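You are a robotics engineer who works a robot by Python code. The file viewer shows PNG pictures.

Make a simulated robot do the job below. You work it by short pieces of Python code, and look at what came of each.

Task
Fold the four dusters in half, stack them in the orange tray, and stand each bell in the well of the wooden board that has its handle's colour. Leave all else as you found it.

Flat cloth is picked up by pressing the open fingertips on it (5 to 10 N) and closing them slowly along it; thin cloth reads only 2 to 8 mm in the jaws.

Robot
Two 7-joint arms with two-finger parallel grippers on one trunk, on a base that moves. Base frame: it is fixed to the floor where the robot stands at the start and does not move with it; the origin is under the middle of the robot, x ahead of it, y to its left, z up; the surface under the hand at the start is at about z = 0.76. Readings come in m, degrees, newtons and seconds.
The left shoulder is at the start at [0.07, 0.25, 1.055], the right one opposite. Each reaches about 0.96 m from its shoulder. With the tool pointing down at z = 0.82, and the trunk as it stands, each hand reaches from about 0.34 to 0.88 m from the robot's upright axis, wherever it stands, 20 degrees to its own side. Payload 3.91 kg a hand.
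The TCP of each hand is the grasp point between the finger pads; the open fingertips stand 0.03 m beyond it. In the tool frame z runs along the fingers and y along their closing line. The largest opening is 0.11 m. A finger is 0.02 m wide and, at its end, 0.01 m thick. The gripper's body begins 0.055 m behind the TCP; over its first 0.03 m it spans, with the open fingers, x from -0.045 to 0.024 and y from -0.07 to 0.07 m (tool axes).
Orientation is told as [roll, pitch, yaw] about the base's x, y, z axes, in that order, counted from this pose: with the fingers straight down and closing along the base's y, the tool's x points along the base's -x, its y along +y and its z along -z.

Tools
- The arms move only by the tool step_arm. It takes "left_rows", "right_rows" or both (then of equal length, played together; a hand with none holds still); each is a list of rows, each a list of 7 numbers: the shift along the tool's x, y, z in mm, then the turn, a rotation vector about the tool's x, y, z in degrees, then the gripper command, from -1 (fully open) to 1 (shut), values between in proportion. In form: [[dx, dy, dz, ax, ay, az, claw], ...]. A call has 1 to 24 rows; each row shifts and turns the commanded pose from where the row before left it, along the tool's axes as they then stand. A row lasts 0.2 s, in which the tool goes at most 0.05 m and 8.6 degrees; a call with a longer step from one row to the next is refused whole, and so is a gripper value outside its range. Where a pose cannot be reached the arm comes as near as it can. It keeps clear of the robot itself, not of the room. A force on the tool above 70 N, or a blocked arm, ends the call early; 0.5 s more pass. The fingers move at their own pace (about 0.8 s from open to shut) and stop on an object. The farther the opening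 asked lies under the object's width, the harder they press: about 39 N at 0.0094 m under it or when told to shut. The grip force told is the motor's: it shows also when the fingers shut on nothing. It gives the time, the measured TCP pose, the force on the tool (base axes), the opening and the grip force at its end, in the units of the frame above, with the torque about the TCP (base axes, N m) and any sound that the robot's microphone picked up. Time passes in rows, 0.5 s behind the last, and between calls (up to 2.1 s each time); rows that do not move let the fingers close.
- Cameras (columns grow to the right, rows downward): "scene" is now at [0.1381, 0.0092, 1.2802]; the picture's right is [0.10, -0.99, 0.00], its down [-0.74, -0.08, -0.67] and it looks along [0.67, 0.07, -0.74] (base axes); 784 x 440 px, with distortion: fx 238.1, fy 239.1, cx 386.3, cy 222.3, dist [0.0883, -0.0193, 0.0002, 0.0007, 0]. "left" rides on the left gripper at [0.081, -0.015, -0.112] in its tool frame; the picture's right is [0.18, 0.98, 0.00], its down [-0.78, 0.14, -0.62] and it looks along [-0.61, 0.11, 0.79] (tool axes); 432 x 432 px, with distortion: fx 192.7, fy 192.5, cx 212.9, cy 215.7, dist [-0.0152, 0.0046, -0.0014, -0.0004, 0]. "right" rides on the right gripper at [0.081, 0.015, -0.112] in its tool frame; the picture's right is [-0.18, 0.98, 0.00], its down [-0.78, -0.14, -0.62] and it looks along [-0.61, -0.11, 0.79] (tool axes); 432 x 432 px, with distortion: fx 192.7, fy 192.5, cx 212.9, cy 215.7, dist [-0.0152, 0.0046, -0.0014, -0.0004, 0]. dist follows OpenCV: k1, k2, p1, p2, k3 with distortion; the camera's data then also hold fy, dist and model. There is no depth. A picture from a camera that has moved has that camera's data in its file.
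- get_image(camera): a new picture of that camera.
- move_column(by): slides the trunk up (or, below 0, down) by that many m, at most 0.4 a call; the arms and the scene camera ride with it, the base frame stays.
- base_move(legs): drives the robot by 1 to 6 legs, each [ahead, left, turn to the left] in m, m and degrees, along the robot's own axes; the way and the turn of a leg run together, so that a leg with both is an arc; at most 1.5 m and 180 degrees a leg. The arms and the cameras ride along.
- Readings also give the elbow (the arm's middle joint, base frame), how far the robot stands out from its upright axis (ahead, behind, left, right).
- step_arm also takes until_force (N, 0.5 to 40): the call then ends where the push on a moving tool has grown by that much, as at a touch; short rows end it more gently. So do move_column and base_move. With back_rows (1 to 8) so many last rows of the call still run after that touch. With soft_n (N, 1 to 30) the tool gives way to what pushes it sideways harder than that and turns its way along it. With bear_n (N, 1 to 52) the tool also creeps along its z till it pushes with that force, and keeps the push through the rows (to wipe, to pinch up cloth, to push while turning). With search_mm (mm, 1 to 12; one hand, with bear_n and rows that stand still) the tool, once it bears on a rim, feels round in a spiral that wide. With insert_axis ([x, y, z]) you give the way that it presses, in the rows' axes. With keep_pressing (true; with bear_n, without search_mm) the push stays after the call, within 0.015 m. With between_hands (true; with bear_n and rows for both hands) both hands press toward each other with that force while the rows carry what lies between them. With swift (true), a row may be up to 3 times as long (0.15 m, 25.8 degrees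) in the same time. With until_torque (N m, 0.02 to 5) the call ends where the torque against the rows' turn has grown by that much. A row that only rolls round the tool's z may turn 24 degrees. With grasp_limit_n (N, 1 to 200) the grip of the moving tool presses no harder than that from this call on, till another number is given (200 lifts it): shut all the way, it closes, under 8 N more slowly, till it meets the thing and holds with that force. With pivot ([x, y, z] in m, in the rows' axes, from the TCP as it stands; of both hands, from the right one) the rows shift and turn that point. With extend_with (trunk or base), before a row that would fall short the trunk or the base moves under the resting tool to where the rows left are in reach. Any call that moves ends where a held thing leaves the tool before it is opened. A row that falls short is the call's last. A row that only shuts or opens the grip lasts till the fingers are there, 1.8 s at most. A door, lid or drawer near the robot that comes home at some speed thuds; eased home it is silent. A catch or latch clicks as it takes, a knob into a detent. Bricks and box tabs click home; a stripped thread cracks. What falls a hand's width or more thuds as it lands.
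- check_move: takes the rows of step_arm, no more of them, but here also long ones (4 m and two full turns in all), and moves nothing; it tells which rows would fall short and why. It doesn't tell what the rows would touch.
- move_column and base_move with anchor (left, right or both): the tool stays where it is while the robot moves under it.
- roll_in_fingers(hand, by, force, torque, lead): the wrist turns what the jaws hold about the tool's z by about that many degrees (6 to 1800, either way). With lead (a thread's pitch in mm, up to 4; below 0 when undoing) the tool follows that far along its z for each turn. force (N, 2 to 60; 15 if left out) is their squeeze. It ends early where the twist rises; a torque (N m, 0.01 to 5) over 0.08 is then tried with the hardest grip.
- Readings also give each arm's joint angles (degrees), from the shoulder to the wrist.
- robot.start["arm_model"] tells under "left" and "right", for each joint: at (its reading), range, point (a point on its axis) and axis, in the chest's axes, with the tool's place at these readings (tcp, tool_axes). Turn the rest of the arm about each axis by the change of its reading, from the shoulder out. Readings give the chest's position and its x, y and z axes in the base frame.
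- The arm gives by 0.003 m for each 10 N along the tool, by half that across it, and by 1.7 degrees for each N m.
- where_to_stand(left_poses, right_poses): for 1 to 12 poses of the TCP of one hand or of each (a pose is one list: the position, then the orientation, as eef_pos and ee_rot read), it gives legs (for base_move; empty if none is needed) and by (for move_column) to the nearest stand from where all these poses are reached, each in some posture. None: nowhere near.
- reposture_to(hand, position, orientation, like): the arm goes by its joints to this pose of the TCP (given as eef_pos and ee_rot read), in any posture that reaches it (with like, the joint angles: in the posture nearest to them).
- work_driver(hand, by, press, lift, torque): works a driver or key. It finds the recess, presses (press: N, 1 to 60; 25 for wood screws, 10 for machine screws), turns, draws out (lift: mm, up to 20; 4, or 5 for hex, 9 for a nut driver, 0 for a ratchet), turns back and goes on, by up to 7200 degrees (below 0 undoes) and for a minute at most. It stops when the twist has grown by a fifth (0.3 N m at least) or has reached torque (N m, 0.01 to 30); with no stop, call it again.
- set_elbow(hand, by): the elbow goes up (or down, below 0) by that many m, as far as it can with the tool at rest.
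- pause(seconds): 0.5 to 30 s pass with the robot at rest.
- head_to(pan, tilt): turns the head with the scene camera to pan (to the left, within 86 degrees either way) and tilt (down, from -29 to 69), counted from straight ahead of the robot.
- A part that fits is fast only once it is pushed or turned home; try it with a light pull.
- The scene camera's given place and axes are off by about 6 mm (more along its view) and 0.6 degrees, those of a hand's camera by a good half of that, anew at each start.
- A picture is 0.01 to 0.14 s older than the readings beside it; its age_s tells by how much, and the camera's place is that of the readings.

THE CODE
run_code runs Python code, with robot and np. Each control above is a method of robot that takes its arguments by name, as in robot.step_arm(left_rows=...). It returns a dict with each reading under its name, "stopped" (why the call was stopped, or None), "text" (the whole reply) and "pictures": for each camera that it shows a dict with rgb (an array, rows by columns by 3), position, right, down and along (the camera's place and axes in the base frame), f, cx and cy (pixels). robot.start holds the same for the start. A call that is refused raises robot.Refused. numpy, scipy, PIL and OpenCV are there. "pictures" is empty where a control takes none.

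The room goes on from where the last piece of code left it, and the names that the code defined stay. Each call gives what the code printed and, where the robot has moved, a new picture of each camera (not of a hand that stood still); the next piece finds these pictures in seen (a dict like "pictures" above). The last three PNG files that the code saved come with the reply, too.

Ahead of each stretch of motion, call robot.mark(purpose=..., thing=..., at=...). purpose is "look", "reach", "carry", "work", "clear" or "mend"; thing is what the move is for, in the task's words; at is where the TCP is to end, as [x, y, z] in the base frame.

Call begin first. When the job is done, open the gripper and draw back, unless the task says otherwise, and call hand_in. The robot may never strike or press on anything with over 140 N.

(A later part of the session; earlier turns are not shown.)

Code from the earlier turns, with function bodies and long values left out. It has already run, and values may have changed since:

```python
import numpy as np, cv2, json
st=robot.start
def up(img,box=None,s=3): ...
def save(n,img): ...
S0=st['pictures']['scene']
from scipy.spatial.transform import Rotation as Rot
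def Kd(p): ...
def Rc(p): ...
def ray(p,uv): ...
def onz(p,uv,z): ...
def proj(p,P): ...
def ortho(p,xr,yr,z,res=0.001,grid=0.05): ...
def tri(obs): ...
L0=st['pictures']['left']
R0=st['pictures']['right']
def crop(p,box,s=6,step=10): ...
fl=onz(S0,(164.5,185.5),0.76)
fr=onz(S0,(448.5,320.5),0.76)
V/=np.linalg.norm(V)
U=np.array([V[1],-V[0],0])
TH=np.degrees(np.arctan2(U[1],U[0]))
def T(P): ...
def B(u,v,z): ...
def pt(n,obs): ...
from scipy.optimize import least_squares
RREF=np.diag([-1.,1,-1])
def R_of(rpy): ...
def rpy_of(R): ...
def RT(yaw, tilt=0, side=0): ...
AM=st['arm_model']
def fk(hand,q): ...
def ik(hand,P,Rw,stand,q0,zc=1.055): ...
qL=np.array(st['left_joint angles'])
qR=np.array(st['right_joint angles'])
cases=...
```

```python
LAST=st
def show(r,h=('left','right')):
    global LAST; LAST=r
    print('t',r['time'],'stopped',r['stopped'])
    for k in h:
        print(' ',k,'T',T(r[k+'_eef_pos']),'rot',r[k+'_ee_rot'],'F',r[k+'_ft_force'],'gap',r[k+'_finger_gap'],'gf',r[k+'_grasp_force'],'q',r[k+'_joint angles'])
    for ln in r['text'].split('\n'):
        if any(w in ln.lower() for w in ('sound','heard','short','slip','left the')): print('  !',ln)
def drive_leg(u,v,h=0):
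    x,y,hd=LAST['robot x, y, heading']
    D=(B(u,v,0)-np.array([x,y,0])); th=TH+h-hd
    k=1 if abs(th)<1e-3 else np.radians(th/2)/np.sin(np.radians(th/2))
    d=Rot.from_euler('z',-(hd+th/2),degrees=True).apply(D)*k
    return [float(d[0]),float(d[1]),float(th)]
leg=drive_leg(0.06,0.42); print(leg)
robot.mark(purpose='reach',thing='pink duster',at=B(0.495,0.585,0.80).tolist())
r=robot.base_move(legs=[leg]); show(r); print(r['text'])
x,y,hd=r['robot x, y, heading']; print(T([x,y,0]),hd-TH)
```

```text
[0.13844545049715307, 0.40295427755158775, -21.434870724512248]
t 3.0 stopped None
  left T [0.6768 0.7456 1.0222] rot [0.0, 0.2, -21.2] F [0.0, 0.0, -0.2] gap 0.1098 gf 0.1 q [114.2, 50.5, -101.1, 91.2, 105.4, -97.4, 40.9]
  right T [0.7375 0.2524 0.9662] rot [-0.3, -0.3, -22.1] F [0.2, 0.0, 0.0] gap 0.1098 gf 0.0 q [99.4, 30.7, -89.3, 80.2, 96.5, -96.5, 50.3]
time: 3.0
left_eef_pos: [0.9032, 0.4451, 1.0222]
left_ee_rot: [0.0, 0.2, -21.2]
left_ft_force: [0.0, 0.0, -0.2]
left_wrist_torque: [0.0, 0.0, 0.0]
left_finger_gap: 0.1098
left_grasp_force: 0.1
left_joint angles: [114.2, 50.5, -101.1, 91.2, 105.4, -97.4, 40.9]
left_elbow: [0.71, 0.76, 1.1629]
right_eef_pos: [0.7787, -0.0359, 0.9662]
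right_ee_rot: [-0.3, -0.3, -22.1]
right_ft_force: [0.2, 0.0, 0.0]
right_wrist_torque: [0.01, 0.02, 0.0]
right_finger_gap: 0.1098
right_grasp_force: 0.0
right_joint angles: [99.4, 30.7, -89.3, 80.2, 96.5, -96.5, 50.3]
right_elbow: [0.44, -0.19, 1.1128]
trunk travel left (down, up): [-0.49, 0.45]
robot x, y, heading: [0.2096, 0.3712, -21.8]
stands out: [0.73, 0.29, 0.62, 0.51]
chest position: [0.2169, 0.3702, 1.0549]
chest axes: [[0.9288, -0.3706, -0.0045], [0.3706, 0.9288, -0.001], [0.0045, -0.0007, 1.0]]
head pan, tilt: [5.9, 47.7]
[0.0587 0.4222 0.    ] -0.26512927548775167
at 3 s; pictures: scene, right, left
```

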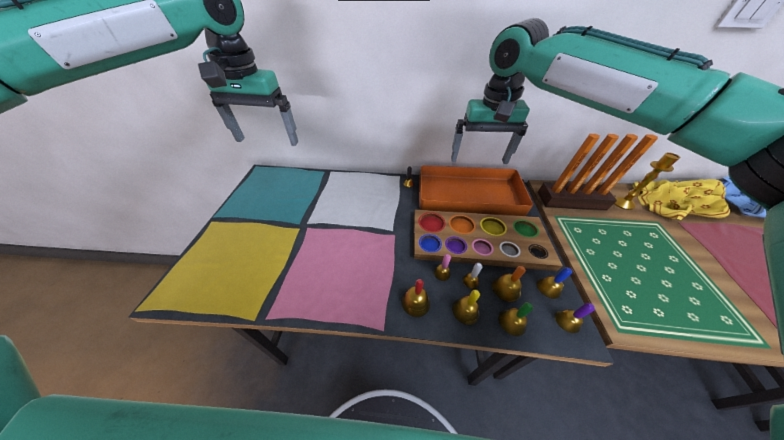

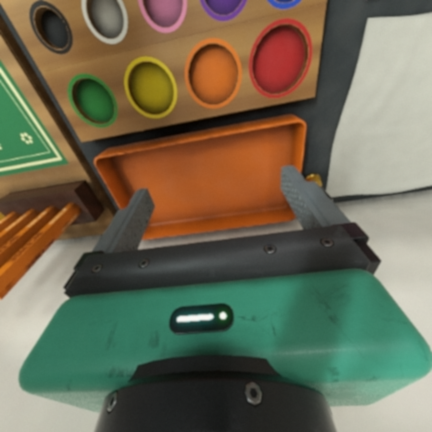

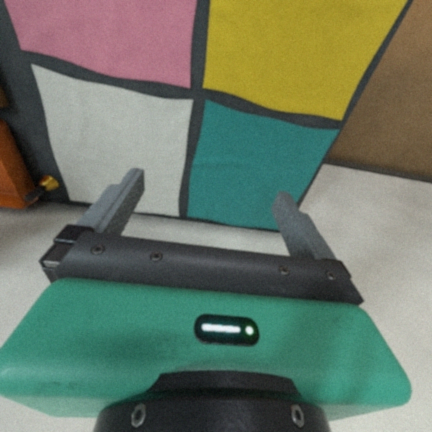

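```python
S1,L1,R1=seen['scene'],seen['left'],seen['right']
def orthoT(p,ur,vr,z,res=0.001,grid=0.05):
    us=np.arange(ur[1],ur[0],-res); vs=np.arange(vr[1],vr[0],-res)
    X,Y=np.meshgrid(us,vs,indexing='ij')
    P=X.ravel()[:,None]*U+Y.ravel()[:,None]*V+np.array([0,0,z])
    uv=proj(p,P).reshape(X.shape+(2,)).astype(np.float32)
    im=cv2.remap(p['rgb'],uv[...,0],uv[...,1],cv2.INTER_CUBIC)
    if grid:
        ov=im.copy()
        for x in np.arange(np.ceil(ur[0]/grid)*grid,ur[1],grid):
            r=int(round((ur[1]-x)/res)); cv2.line(ov,(0,r),(im.shape[1],r),(255,255,255),1)
            for t in (im,ov): cv2.putText(t,'%.2f'%x,(2,r-2),0,0.4,(255,255,0),1)
        for y in np.arange(np.ceil(vr[0]/grid)*grid,vr[1],grid):
            c=int(round((vr[1]-y)/res)); cv2.line(ov,(c,0),(c,im.shape[0]),(255,255,255),1)
            for t in (im,ov): cv2.putText(t,'%.2f'%y,(c+2,12),0,0.4,(255,255,0),1)
        im=cv2.addWeighted(im,0.75,ov,0.25,0)
    return im
save('a.png',orthoT(S1,(0.3,1.0),(-0.1,1.05),0.76,0.0008))
save('b.png',crop(R1,(0,0,432,300),3,20))
save('c.png',crop(S1,(385,150,620,350),5))
```

```text
at 3 s; pictures: a.png, b.png, c.png
```

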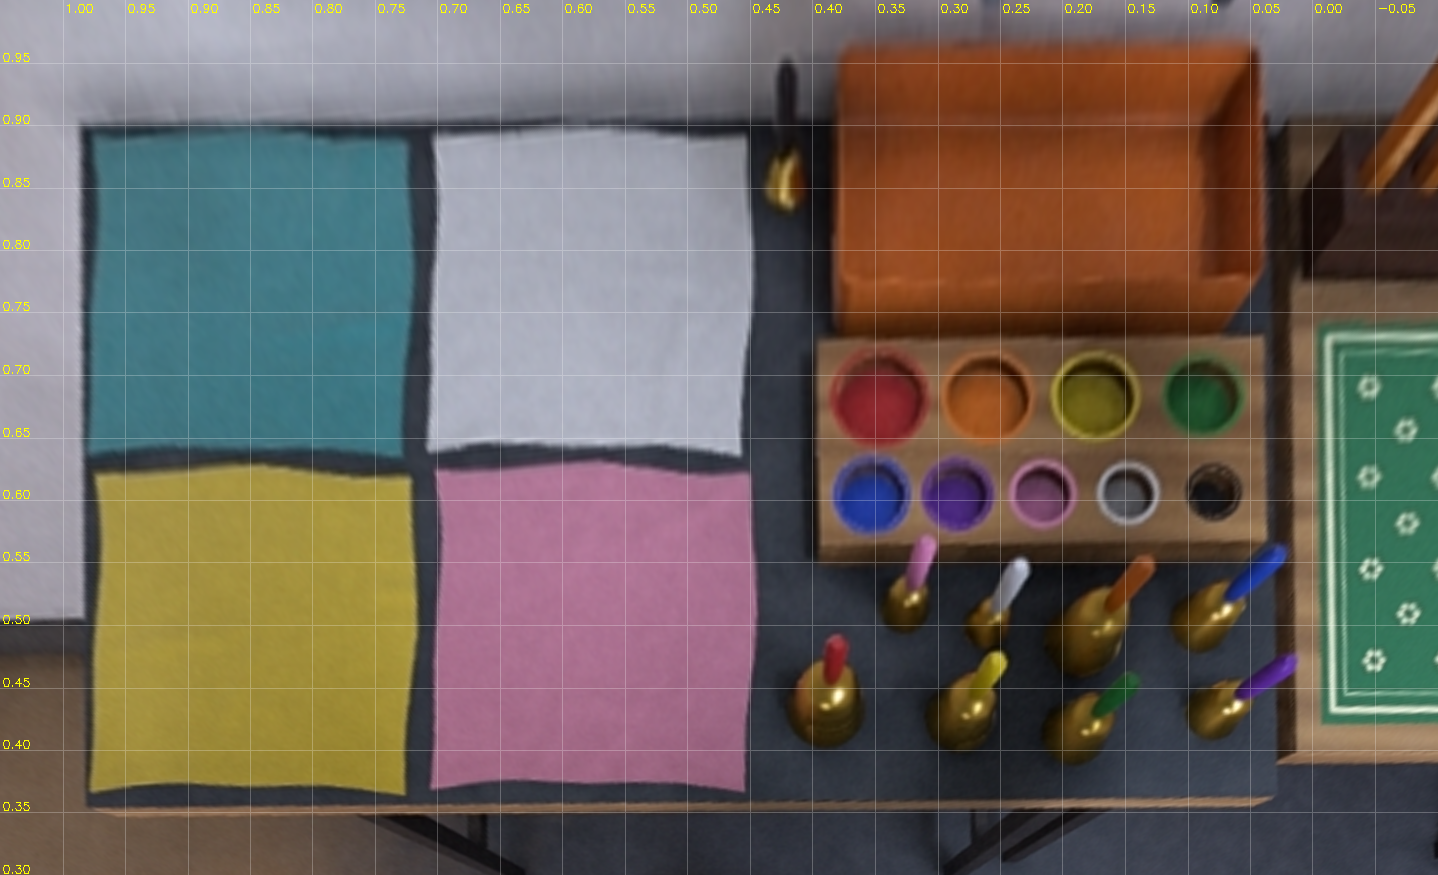

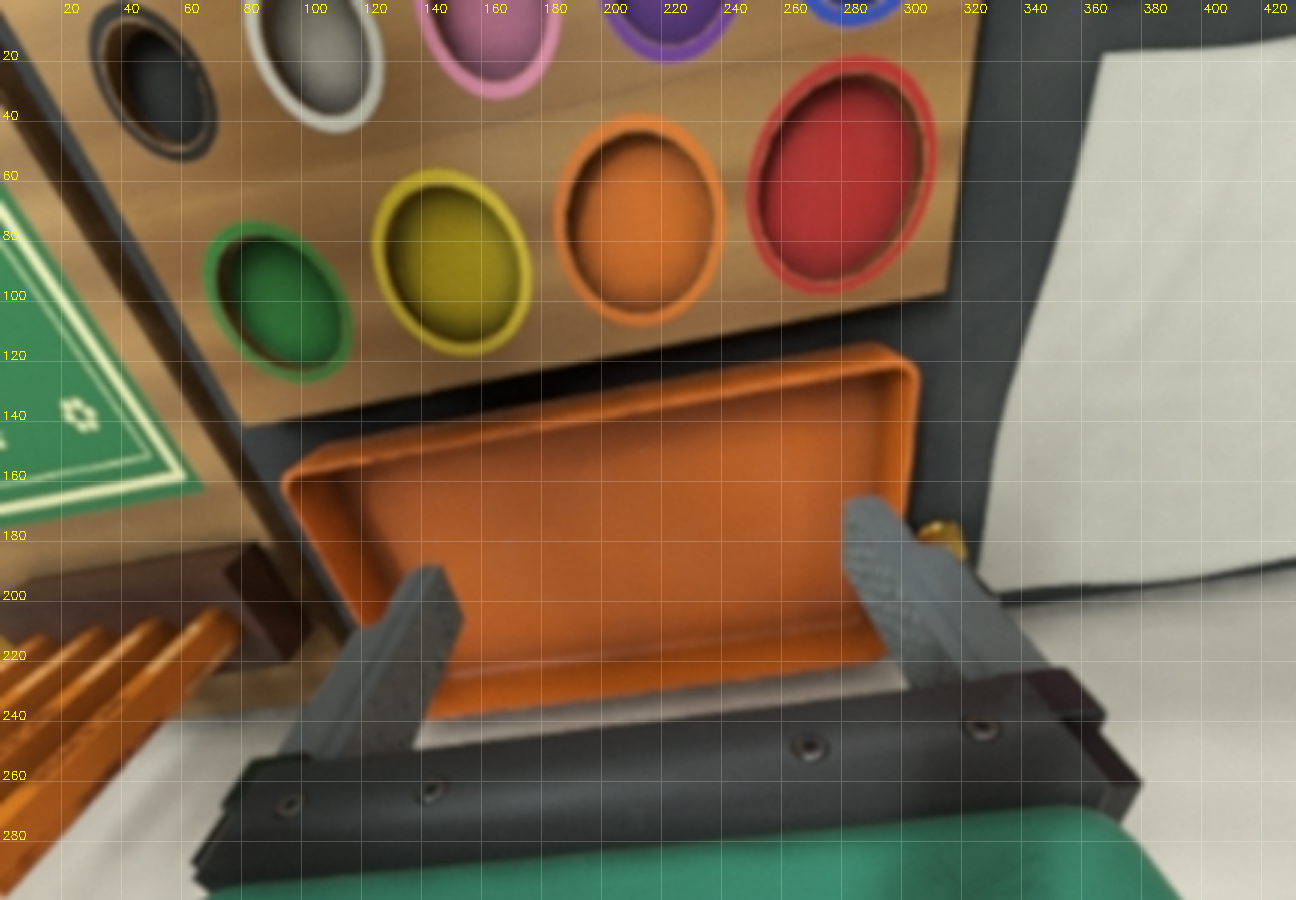

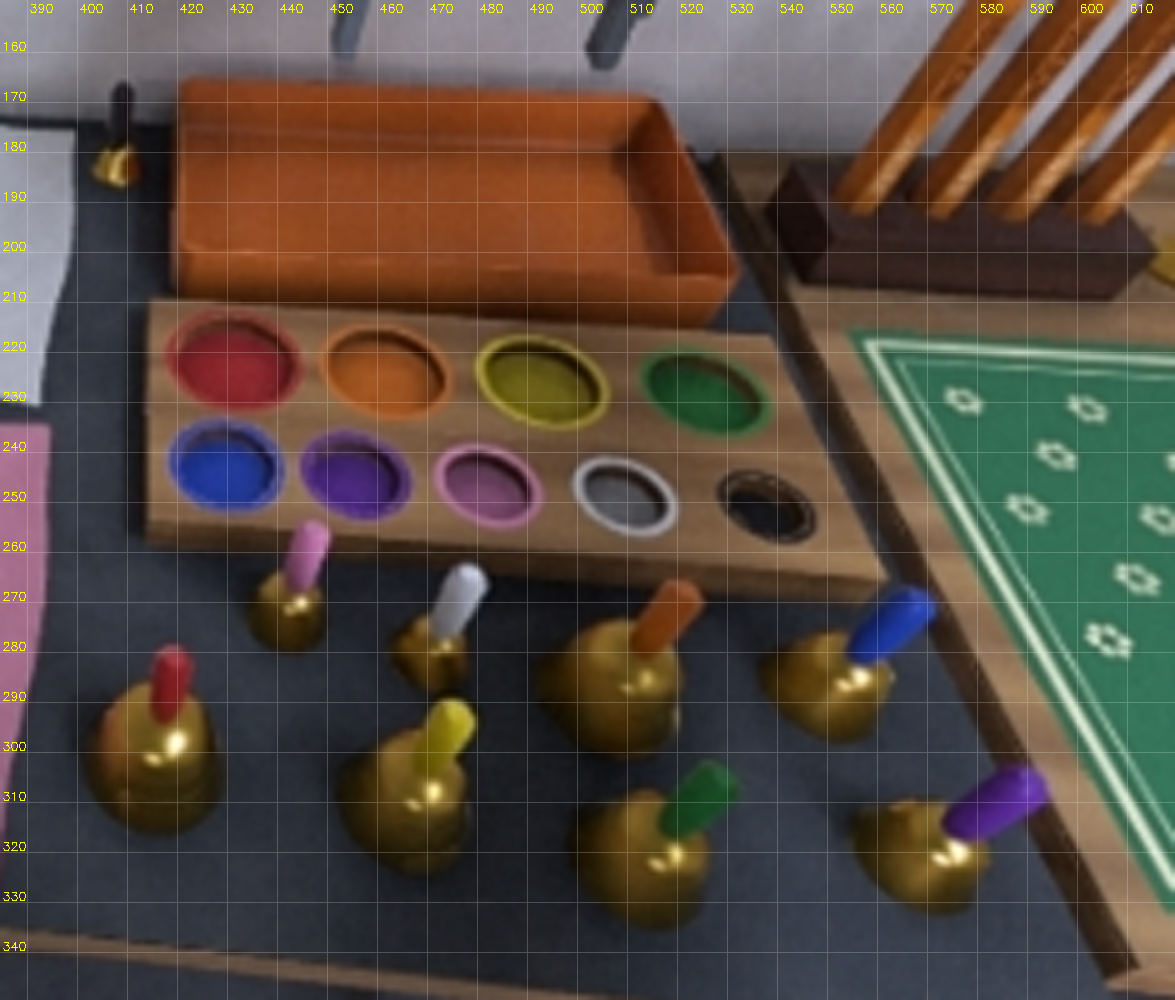

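```python
pt('tray nl rim',[(S1,(419,200.5)),(R1,(304.5,121.5)),(R0,(368.5,200.5))])
pt('tray nr rim',[(S1,(531.5,204.3)),(R1,(94,159.5)),(R0,(194.5,166)),(S0,(475,192.5))])
pt('tray fl rim',[(S1,(421,165.5)),(S0,(404.5,143.5))])
pt('tray fr rim',[(S1,(515.5,169.3)),(S0,(486,164)),(R0,(183,241))])
pt('board fr',[(S1,(538,216.7)),(R1,(80.5,141.5)),(R0,(186.3,144.5))])
pt('board fl',[(S1,(414.5,209.7)),(R1,(315,97)),(R0,(380.3,184.5))])
pt('white nr',[(S1,(392.3,230.5)),(R1,(366.5,17.3))])
pt('white fr',[(S1,(399.5,175.5)),(R1,(331,197))])
pt('green cloth',[(S1,(557,217.8)),(R1,(61.5,158.5)),(R0,(145,145))])
print('tray rim on z .80 R1',T(onz(R1,[(304.5,121.5),(94,159.5),(200,139),(220,231.5),(280,222),(150,239)],0.80)))
print('tray floor R1',T(onz(R1,[(200,219),(280,208.5),(288,160),(128,190)],0.763)))
save('a.png',np.hstack([crop(S0,(670,0,784,60),6),crop(S1,(670,0,784,60),6)]))
save('b.png',orthoT(L1,(0.5,1.0),(0.35,1.05),0.76,0.0007))
save('c.png',crop(S1,(0,220,200,300),5))
```

```text
tray nl rim [0.7419 0.3846 0.7882] [array([ 0.4, -0.8]), array([2.6, 0.6]), array([-1.2, -2.5])]
tray nr rim [0.7327 0.0752 0.8044] [array([0.7, 0.2]), array([0.4, 1.1]), array([ 1.7, -0.1]), array([0.3, 0.2])]
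tray fl rim [0.8992 0.382  0.8003] [array([-0. ,  0.2]), array([ 0.1, -0.2])]
tray fr rim [0.9022 0.0756 0.7998] [array([0.1, 0.3]), array([1.4, 0.1]), array([2.4, 0.5])]
board fr [0.7095 0.056  0.782 ] [array([ 0.5, -0.2]), array([1.1, 1.1]), array([ 0.4, -1.3])]
board fl [0.7154 0.3982 0.7747] [array([-0.2, -1. ]), array([ 0.8, -0.3]), array([-0.9, -1.7])]
white nr [0.6464 0.4585 0.748 ] [array([-0., -0.]), array([-0.1, -0. ])]
white fr [0.8969 0.4546 0.7592] [array([-0.3, -0.7]), array([-1., -1.])]
green cloth [ 0.7325 -0.0113  0.7589] [array([0.5, 0.1]), array([0.3, 0.6]), array([ 0.6, -0.3])]
tray rim on z .80 R1 [[0.737  0.3764 0.8   ]
 [0.7323 0.0724 0.8   ]
 [0.7333 0.2352 0.8   ]
 [0.9121 0.2334 0.8   ]
 [0.9091 0.3485 0.8   ]
 [0.9063 0.0901 0.8   ]]
tray floor R1 [[0.903  0.1932 0.763 ]
 [0.9064 0.3582 0.763 ]
 [0.805  0.3691 0.763 ]
 [0.809  0.0759 0.763 ]]
at 3 s; pictures: a.png, b.png, c.png
```

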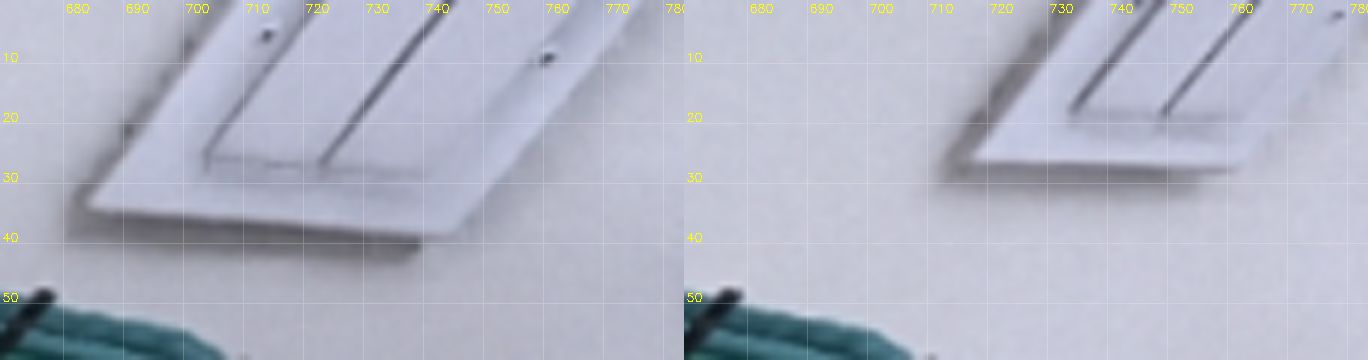

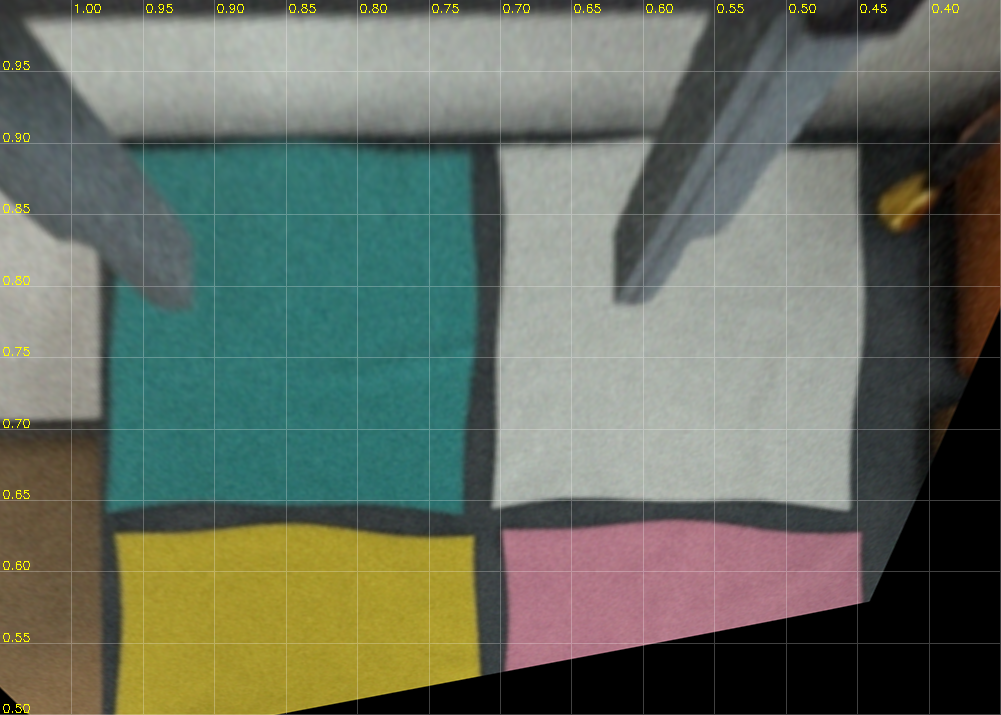

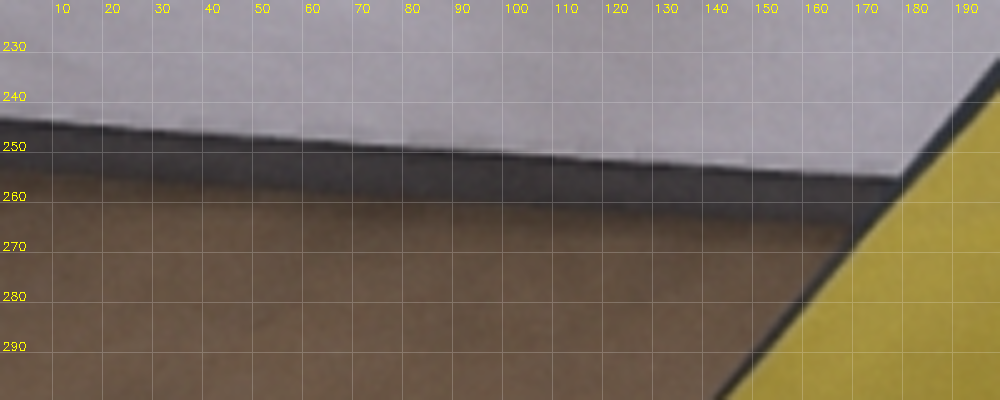

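```python
pt('switch',[(S0,(683.8,34)),(S1,(717,26.3))])
print(T(onz(S1,[(20,254),(160,263.5)],0.0)))
a=ray(S1,(160,254.5))[0]; print('skirt top dir',T(a))
print(T(onz(L1,[(330,163),(420,176)],0.0)))

GMAX=0.11
def g_of(gap): return float(np.clip(1-2*gap/GMAX,-1,1))
def pose(h,r=None):
    r=r or LAST
    return np.array(r[h+'_eef_pos'],float),R_of(r[h+'_ee_rot'])
def to_rows(P0,R0_,seq):
    rows=[];P,R=P0,R0_
    for (P1,R1_,g) in seq:
        d=R.T@(P1-P)*1000; a=np.degrees(Rot.from_matrix(R.T@R1_).as_rotvec())
        rows.append([float(x) for x in np.r_[d,a,g]]); P,R=P1,R1_
    return rows
def ease(n):
    # speed profile with soft start and end
    w=np.ones(n)
    if n>=3: w[0]=0.55; w[-1]=0.5
    if n>=6: w[1]=0.9; w[-2]=0.8
    return np.cumsum(w)/w.sum()
def bez(pts,s):
    p=[np.array(x,float) for x in pts]
    while len(p)>1: p=[(1-s)*a+s*b for a,b in zip(p[:-1],p[1:])]
    return p[0]
def curve(pts,Ra,Rb,ga,gb,n,rot_end=1.0,prof=None):
    ss=np.linspace(0,1,200); C=np.array([bez(pts,s) for s in ss]); Ls=np.r_[0,np.cumsum(np.linalg.norm(np.diff(C,axis=0),axis=1))]
    rv=Rot.from_matrix(Rb@Ra.T).as_rotvec(); out=[]
    for f in (ease(n) if prof is None else prof):
        s=np.interp(f*Ls[-1],Ls,ss) if Ls[-1]>1e-9 else f
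        fr=min(1,f/rot_end)
        out.append((bez(pts,s),Rot.from_rotvec(rv*fr).as_matrix()@Ra,ga+(gb-ga)*min(1,f*1.3)))
    return out
def lim(rows):
    a=np.array(rows); return round(np.linalg.norm(a[:,:3],axis=1).max(),1),round(np.linalg.norm(a[:,3:6],axis=1).max(),1)
def segs(p,col,tol=40):
    pass
# outline of pink
im=orthoT(S1,(0.33,0.93),(0.42,1.02),0.76,0.001,0).astype(int)
def outline(im,u0,v0,uc,vc,res=0.001):
    r=int((u0-uc)/res);c=int((v0-vc)/res); out={}
    g=im.sum(2).astype(float); g=cv2.GaussianBlur(g,(0,0),1)
    for dv in (0.1,0,-0.1):
        cc=c-int(dv/res); col=g[:,cc-3:cc+4].mean(1); d=np.diff(col)
        a=r-int(0.14/res); b=r-int(0.11/res); i=a+np.argmax(d[a:b])+0.5
        a=r+int(0.11/res); b=r+int(0.14/res); j=a+np.argmin(d[a:b])+0.5
        out['dv%.1f'%dv]=np.round([u0-i*res,u0-j*res,u0-(i+j)/2*res],4).tolist()
    row=g[r-3:r+4].mean(0); d=np.diff(row)
    a=c-int(0.14/res); b=c-int(0.11/res); i=a+np.argmax(d[a:b])+0.5
    a=c+int(0.11/res); b=c+int(0.14/res); j=a+np.argmin(d[a:b])+0.5
    out['v']=np.round([v0-i*res,v0-j*res,v0-(i+j)/2*res],4).tolist()
    return out
for n,(uc,vc) in dict(pink=(0.5,0.575),white=(0.77,0.575),yellow=(0.5,0.845),teal=(0.77,0.845)).items():
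    print(n,outline(im,0.93,1.02,uc,vc))
print('L0 pink',outline(orthoT(L0,(0.33,0.93),(0.42,1.02),0.76,0.001,0).astype(int),0.93,1.02,0.5,0.575))
```

```text
switch [ 0.9053 -0.1644  1.1515] [array([ 0., -0.]), array([-0.,  0.])]
[[0.881  2.6884 0.    ]
 [0.8866 1.8548 0.    ]]
skirt top dir [ 0.3581  0.7037 -0.6136]
[[0.9219 1.5293 0.    ]
 [0.8928 2.1583 0.    ]]
pink {'dv0.1': [0.6235, 0.3735, 0.4985], 'dv0.0': [0.6315, 0.3735, 0.5025], 'dv-0.1': [0.6205, 0.3695, 0.495], 'v': [0.7015, 0.4455, 0.5735]}
white {'dv0.1': [0.8925, 0.6455, 0.769], 'dv0.0': [0.8975, 0.6435, 0.7705], 'dv-0.1': [0.8905, 0.6375, 0.764], 'v': [0.7045, 0.4485, 0.5765]}
yellow {'dv0.1': [0.6225, 0.3715, 0.497], 'dv0.0': [0.6285, 0.3715, 0.5], 'dv-0.1': [0.6185, 0.3665, 0.4925], 'v': [0.9745, 0.7165, 0.8455]}
teal {'dv0.1': [0.8905, 0.6415, 0.766], 'dv0.0': [0.8915, 0.6415, 0.7665], 'dv-0.1': [0.8895, 0.6365, 0.763], 'v': [0.9765, 0.7205, 0.8485]}
L0 pink {'dv0.1': [0.6275, 0.3785, 0.503], 'dv0.0': [0.6355, 0.3785, 0.507], 'dv-0.1': [0.6255, 0.3745, 0.5], 'v': [0.7025, 0.4465, 0.5745]}
at 3 s; pictures: none, as the robot has not moved
```

```python
GP=g_of(0.055)
def gnow(h): return g_of(min(GMAX,LAST[h+'_finger_gap']))
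def go(Ls=None,Rs=None,check=True,**kw):
    a={}
    if Ls is not None: a['left_rows']=to_rows(*pose('left'),Ls)
    if Rs is not None: a['right_rows']=to_rows(*pose('right'),Rs)
    print({k:(len(v),lim(v)) for k,v in a.items()})
    if check=='only':
        c=robot.check_move(**a); print(c['text']); return c
    r=robot.step_arm(**a,**kw); show(r,[k[:-5] for k in a]); return r
Pl,Rl=pose('left');Pr,Rr=pose('right')
tl=B(0.501,0.673,0.87); tr=B(0.498,0.475,0.87)
Ls=curve([Pl,tl+[0,0,0.12],tl],Rl,RT(-90),-1,GP,13)
Rs=curve([Pr,tr+[0,0,0.12],tr],Rr,RT(90),-1,GP,13)
c=go(Ls,Rs,check='only')
```

```text
{'left_rows': (13, (np.float64(22.7), np.float64(7.7))), 'right_rows': (13, (np.float64(31.8), np.float64(7.7)))}
every row is in reach
at 3 s; pictures: scene
```

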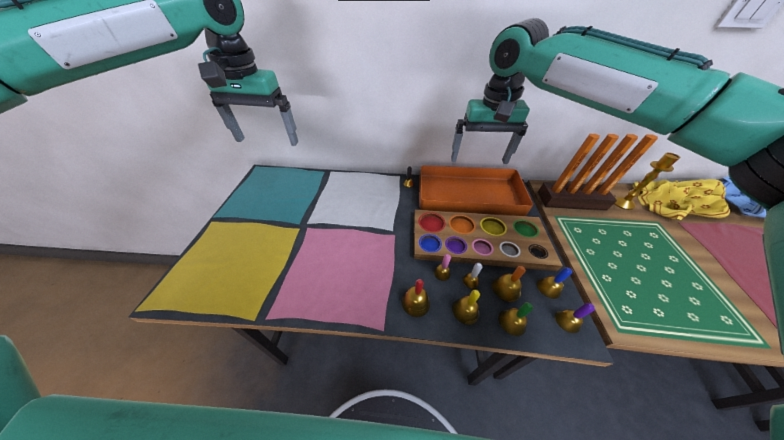

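```python
robot.mark(purpose='reach',thing='pink duster',at=B(0.501,0.673,0.79).tolist())
r=go(Ls,Rs); print(r['text'][-900:])
```

```text
{'left_rows': (13, (np.float64(22.7), np.float64(7.7))), 'right_rows': (13, (np.float64(31.8), np.float64(7.7)))}
t 6.6 stopped None
  left T [0.4996 0.6723 0.8711] rot [0.1, 0.3, -111.5] F [0.3, -0.2, 0.2] gap 0.0551 gf 0.0 q [102.4, 60.0, -101.9, 129.8, 93.6, -85.4, -20.6]
  right T [0.4973 0.4746 0.8709] rot [0.1, -0.1, 68.6] F [-0.2, 0.0, 0.7] gap 0.0551 gf 0.0 q [92.0, 12.5, -90.0, 110.7, 91.8, -89.6, 7.8]
, 0.2]
left_wrist_torque: [0.02, 0.04, 0.0]
left_finger_gap: 0.0551
left_grasp_force: 0.0
left_joint angles: [102.4, 60.0, -101.9, 129.8, 93.6, -85.4, -20.6]
left_elbow: [0.6921, 0.811, 1.093]
right_eef_pos: [0.6368, 0.2589, 0.8709]
right_ee_rot: [0.1, -0.1, 68.6]
right_ft_force: [-0.2, 0.0, 0.7]
right_wrist_torque: [0.0, -0.03, 0.0]
right_finger_gap: 0.0551
right_grasp_force: 0.0
right_joint angles: [92.0, 12.5, -90.0, 110.7, 91.8, -89.6, 7.8]
right_elbow: [0.526, -0.096, 1.0641]
left joints allow a turn about the tool's z of: [150.0, -190.0]
right joints allow a turn about the tool's z of: [160.0, -180.0]
trunk travel left (down, up): [-0.49, 0.45]
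robot x, y, heading: [0.2095, 0.3711, -21.8]
stands out: [0.53, 0.29, 0.66, 0.38]
chest position: [0.216, 0.3706, 1.0501]
chest axes: [[0.9287, -0.3707, -0.0036], [0.3707, 0.9288, -0.0012], [0.0038, -0.0002, 1.0]]
head pan, tilt: [5.9, 47.7]
at 7 s; pictures: scene, right, left
```

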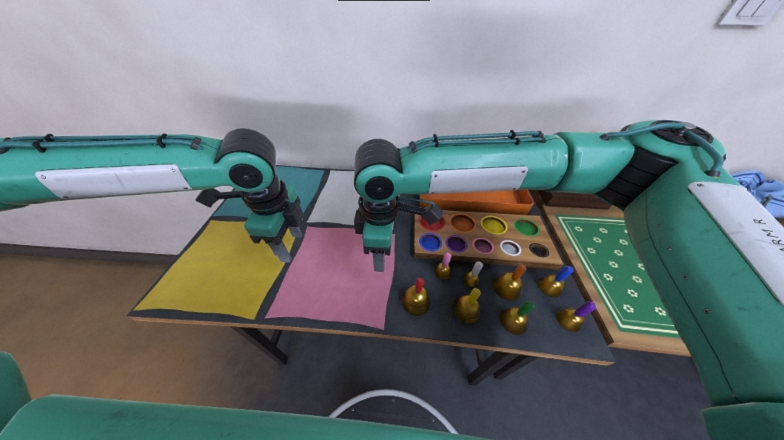

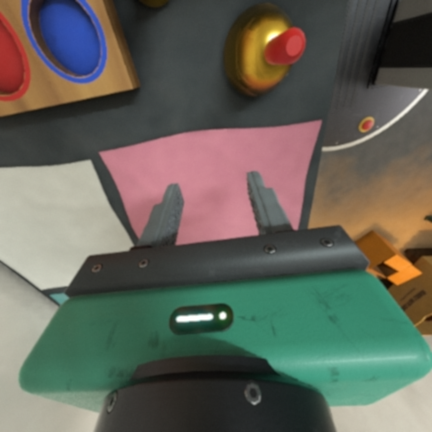

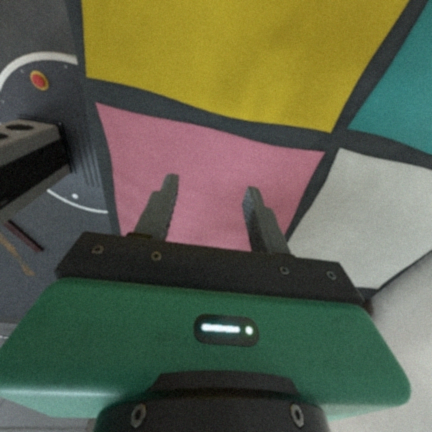

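```python
S2,L2,R2=seen['scene'],seen['left'],seen['right']
save('a.png',np.hstack([orthoT(L2,(0.33,0.68),(0.55,0.85),0.76,0.0005,0.025),orthoT(R2,(0.33,0.68),(0.33,0.63),0.76,0.0005,0.025)]))
print(T(onz(L2,[(95.5,101.5),(324,152)],0.76)),T(onz(R2,[(98.5,152),(321.5,120.5)],0.76)))
```

```text
[[0.3738 0.7058 0.76  ]
 [0.6278 0.6996 0.76  ]] [[0.6276 0.4489 0.76  ]
 [0.3766 0.4596 0.76  ]]
at 7 s; pictures: a.png
```

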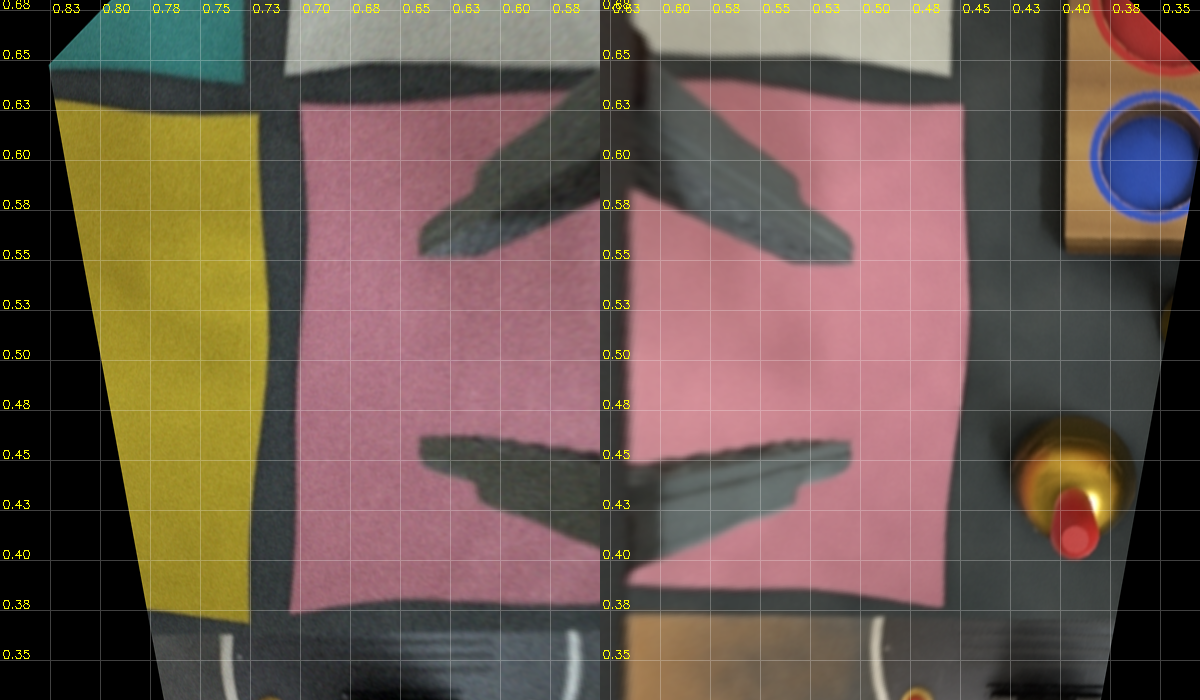

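```python
Pl,Rl=pose('left');Pr,Rr=pose('right')
tl=B(0.504,0.673,0.798); tr=B(0.505,0.474,0.798)
robot.mark(purpose='reach',thing='pink duster',at=B(0.504,0.673,0.79).tolist())
r=go(curve([Pl,tl],Rl,RT(-90),GP,GP,4),curve([Pr,tr],Rr,RT(90),GP,GP,4))
still=[[0,0,0,0,0,0,GP]]*6
r=robot.step_arm(left_rows=still,right_rows=still,bear_n=7); show(r); print(r['text'][:600])
```

```text
{'left_rows': (4, (np.float64(24.0), np.float64(0.1))), 'right_rows': (4, (np.float64(24.0), np.float64(0.1)))}
t 7.8 stopped None
  left T [0.5039 0.6722 0.7975] rot [-0.2, -0.3, -111.5] F [-0.2, 0.0, 0.3] gap 0.0551 gf 0.0 q [93.9, 59.1, -105.4, 128.2, 84.2, -79.1, -20.5]
  right T [0.5054 0.4731 0.7977] rot [0.0, 0.0, 68.6] F [0.0, -0.2, 0.3] gap 0.0551 gf 0.2 q [85.9, 12.6, -95.3, 108.9, 84.0, -85.4, 6.4]
t 9.3 stopped None
  left T [0.5035 0.6726 0.7909] rot [0.0, -0.1, -111.5] F [-0.5, 2.3, 9.0] gap 0.0547 gf 0.0 q [93.1, 59.1, -105.7, 127.9, 83.0, -78.6, -20.4]
  right T [0.5048 0.4731 0.7902] rot [-0.3, 0.1, 68.5] F [-0.7, -2.1, 6.6] gap 0.0551 gf 0.5 q [85.3, 12.4, -95.9, 108.6, 83.0, -85.0, 6.5]
time: 9.3
left_eef_pos: [0.7152, 0.4408, 0.7909]
left_ee_rot: [0.0, -0.1, -111.5]
left_ft_force: [-0.5, 2.3, 9.0]
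left_mean force: [-0.01, 0.99, 3.58]
left_wrist_torque: [0.09, -0.05, 0.0]
left_finger_gap: 0.0547
left_grasp_force: 0.0
left_joint angles: [93.1, 59.1, -105.7, 127.9, 83.0, -78.6, -20.4]
left_elbow: [0.7, 0.804, 1.0568]
right_eef_pos: [0.6432, 0.2548, 0.7902]
right_ee_rot: [-0.3, 0.1, 68.5]
right_ft_force: [-0.7, -2.1, 6.6]
right_mean force: [-0.07, -0.92, 3.2]
right_wrist_torque: [-0.11, -0.11, -0.01]
right_finger_gap: 0.0551
right_grasp_force: 0.5
right_joint angles: [85.3, 12.4
at 9 s; pictures: scene, right, left
```

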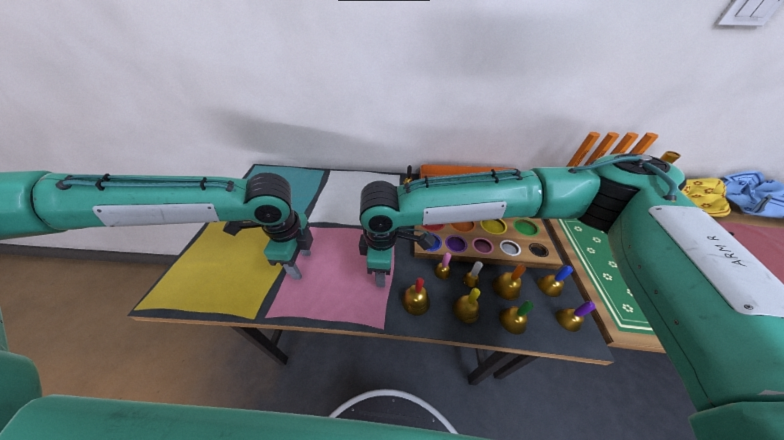

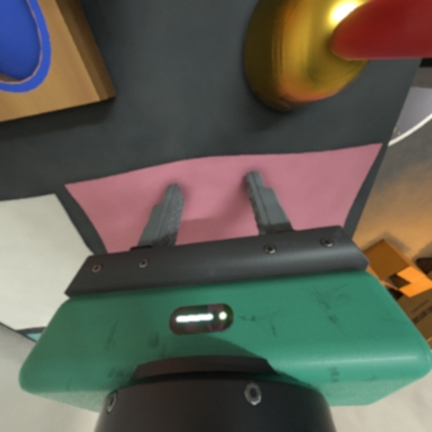

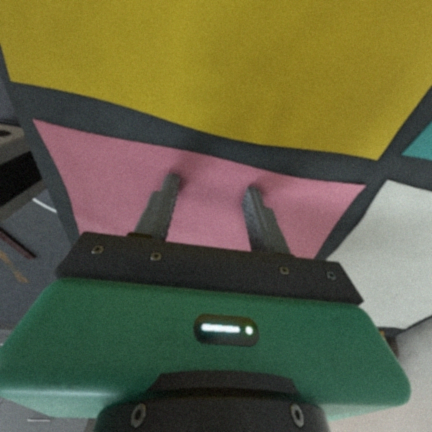

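```python
def pinch(tl=0,tr=0,n=9):
    gs=np.linspace(GP,1,n+1)[1:].tolist()+[1,1]
    rows={}
    for h,t in (('left',tl),('right',tr)):
        R=pose(h)[1]; a=R.T@(-V*t)
        rows[h+'_rows']=[[0,0,0,*( [float(x) for x in a] if i==0 else [0,0,0]),float(g)] for i,g in enumerate(gs)]
    r=robot.step_arm(**rows,bear_n=7); show(r); return r
robot.mark(purpose='work',thing='pink duster',at=LAST['left_eef_pos'])
r=pinch(0,0.3)
```

```text
t 18.5 stopped None
  left T [0.5036 0.6724 0.791 ] rot [-0.2, -0.5, -111.8] F [-0.4, -1.1, 7.5] gap 0.008 gf 9.5 q [92.8, 59.2, -105.3, 127.8, 83.4, -78.5, -21.0]
  right T [0.5045 0.4735 0.7903] rot [-0.4, 0.0, 68.5] F [0.6, 0.1, 6.4] gap 0.0038 gf 8.9 q [85.2, 12.4, -95.7, 108.8, 82.8, -85.1, 6.7]
at 19 s; pictures: scene, right, left
```

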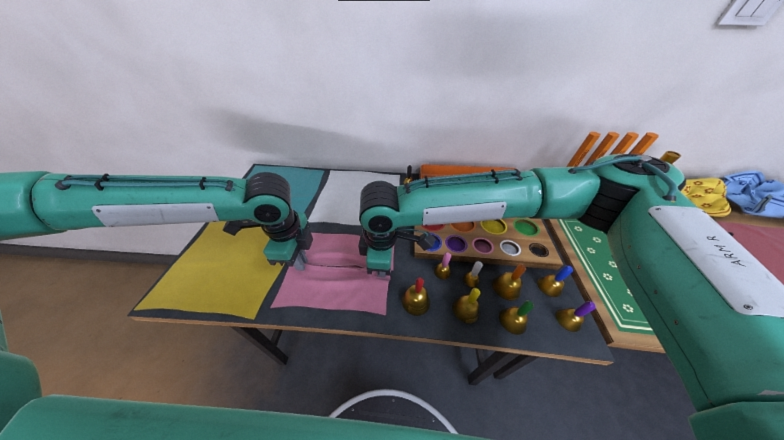

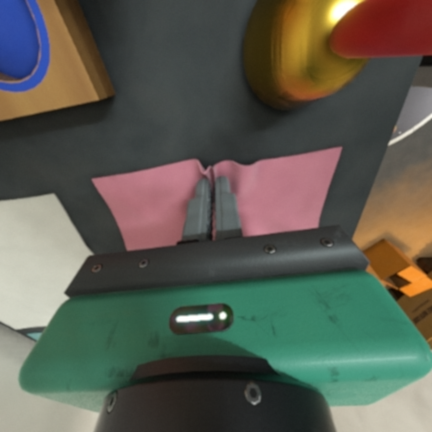

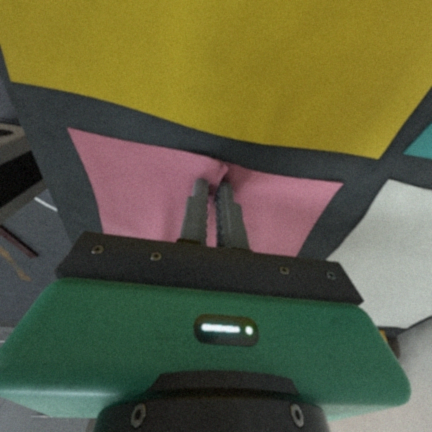

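```python
print(r['text'])
S3,L3,R3=seen['scene'],seen['left'],seen['right']
print(T(onz(L3,[(67,127.5),(343.5,184)],0.76)),T(onz(R3,[(91.5,179),(342,147)],0.76)))
save('a.png',np.hstack([up(L3['rgb'],(130,130,300,260),4),up(R3['rgb'],(130,130,300,260),4)]))
save('b.png',up(S3['rgb'],(250,210,420,330),7))
```

```text
time: 18.5
left_eef_pos: [0.7153, 0.4406, 0.791]
left_ee_rot: [-0.2, -0.5, -111.8]
left_ft_force: [-0.4, -1.1, 7.5]
left_mean force: [-0.38, -0.77, 7.17]
left_wrist_torque: [0.0, -0.01, 0.02]
left_finger_gap: 0.008
left_grasp_force: 9.5
left_joint angles: [92.8, 59.2, -105.3, 127.8, 83.4, -78.5, -21.0]
left_elbow: [0.699, 0.8051, 1.0562]
right_eef_pos: [0.6431, 0.2553, 0.7903]
right_ee_rot: [-0.4, 0.0, 68.5]
right_ft_force: [0.6, 0.1, 6.4]
right_mean force: [0.18, 0.2, 6.95]
right_wrist_torque: [0.02, 0.03, 0.0]
right_finger_gap: 0.0038
right_grasp_force: 8.9
right_joint angles: [85.2, 12.4, -95.7, 108.8, 82.8, -85.1, 6.7]
right_elbow: [0.5252, -0.0949, 1.016]
left joints allow a turn about the tool's z of: [150.0, -190.0]
right joints allow a turn about the tool's z of: [170.0, -170.0]
trunk travel left (down, up): [-0.485, 0.455]
robot x, y, heading: [0.2095, 0.3711, -21.8]
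stands out: [0.53, 0.29, 0.66, 0.38]
chest position: [0.2153, 0.3705, 1.05]
chest axes: [[0.9287, -0.3707, -0.0028], [0.3707, 0.9287, -0.0008], [0.0029, -0.0003, 1.0]]
head pan, tilt: [5.9, 47.7]
[[0.3949 0.7027 0.76  ]
 [0.6105 0.6962 0.76  ]] [[0.6006 0.4476 0.76  ]
 [0.4052 0.456  0.76  ]]
at 19 s; pictures: a.png, b.png
```

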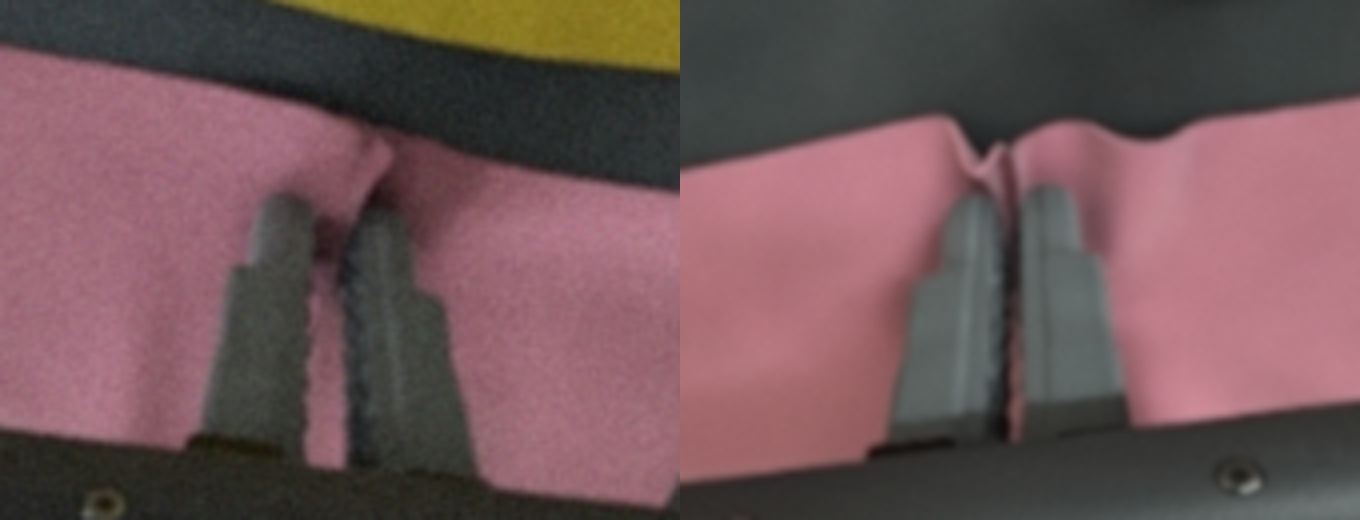

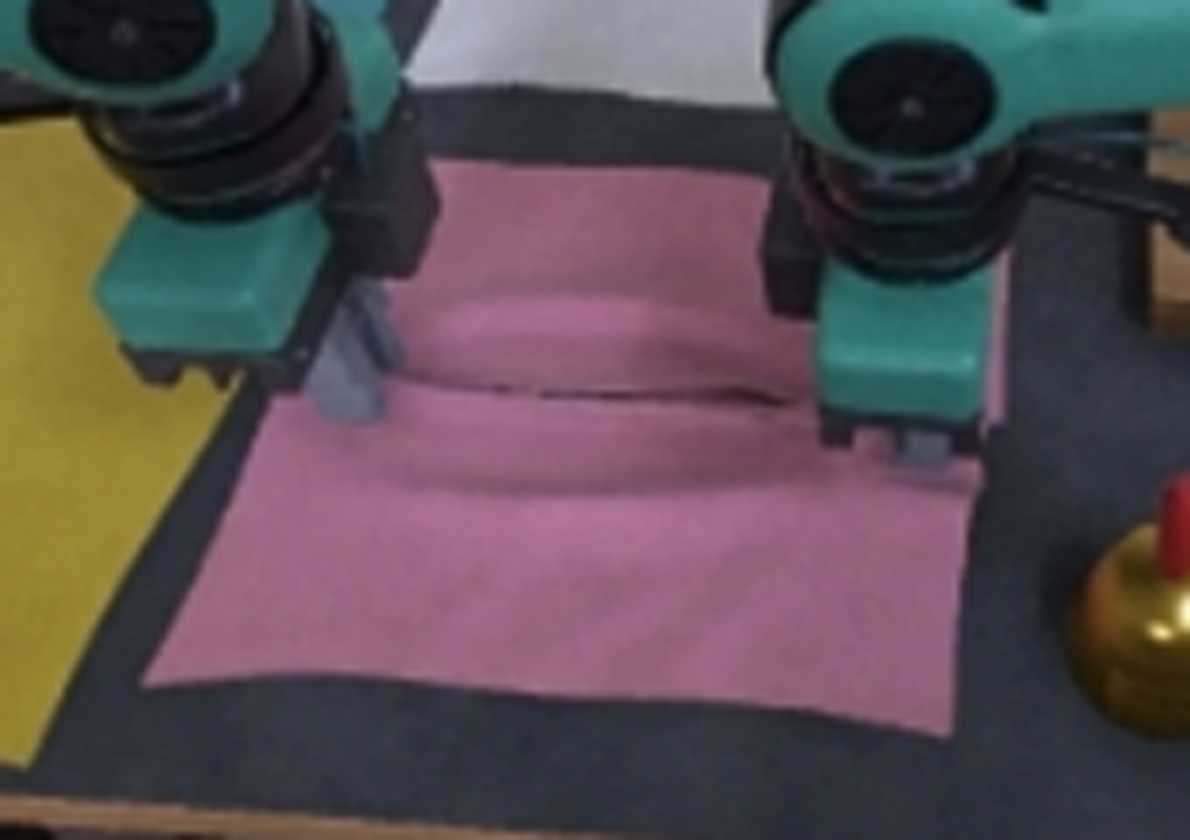

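```python
Pl,Rl=pose('left');Pr,Rr=pose('right')
tl=B(0.504,0.673,0.95); tr=B(0.505,0.474,0.95)
robot.mark(purpose='work',thing='pink duster',at=tl.tolist())
prof=np.cumsum([0.1,0.4,0.8,1,1,1,1,1,0.8,0.5]);prof/=prof[-1]
r=go(curve([Pl,tl],Rl,RT(-90),1,1,10,prof=prof),curve([Pr,tr],Rr,RT(90),1,1,10,prof=prof))
```

```text
{'left_rows': (10, (np.float64(20.9), np.float64(0.1))), 'right_rows': (10, (np.float64(21.0), np.float64(0.1)))}
t 21.1 stopped None
  left T [0.5035 0.6728 0.9478] rot [0.0, 0.3, -111.3] F [0.0, -0.3, -0.2] gap 0.0027 gf 38.0 q [107.6, 59.4, -94.3, 127.4, 103.3, -93.5, -21.6]
  right T [0.5054 0.4743 0.9467] rot [-0.2, 0.0, 68.4] F [-0.1, 0.2, -0.5] gap 0.0038 gf 8.5 q [97.3, 12.4, -83.6, 108.1, 98.8, -95.2, 6.4]
at 21 s; pictures: scene, right, left
```

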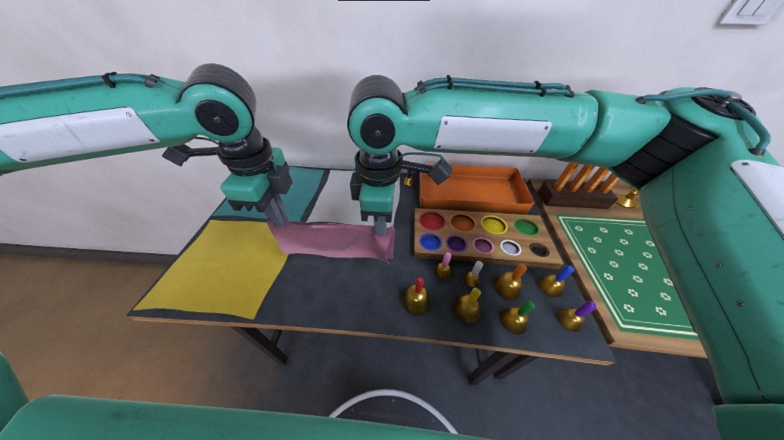

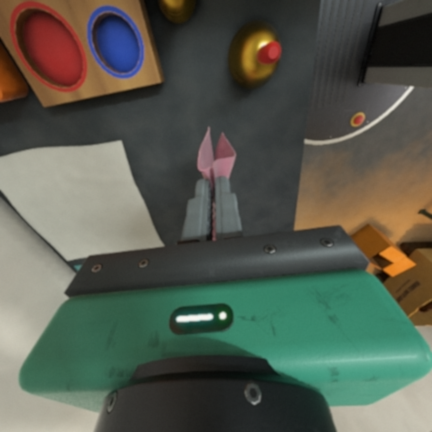

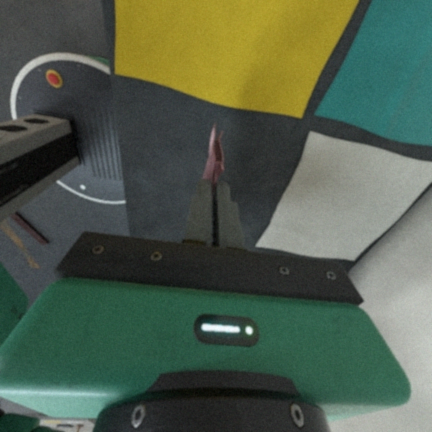

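```python
S4,L4,R4=seen['scene'],seen['left'],seen['right']
save('a.png',np.hstack([crop(L4,(170,100,260,210),7),crop(R4,(170,100,260,210),7)]))
save('b.png',crop(S4,(250,190,420,290),7))
def onu(p,uv,u):
    v=ray(p,uv); o=np.array(p['position']); t=(u-o@U)/(v@U); r=o+v*t[:,None]
    return r[0] if np.ndim(uv)==1 else r
print(T(onu(S4,[(283,253),(330,257),(389,263),(393,259),(330,225)],0.504)))
```

```text
[[0.504  0.709  0.7982]
 [0.504  0.5965 0.7965]
 [0.504  0.4558 0.7916]
 [0.504  0.4467 0.8098]
 [0.504  0.5761 0.9132]]
at 21 s; pictures: a.png, b.png
```

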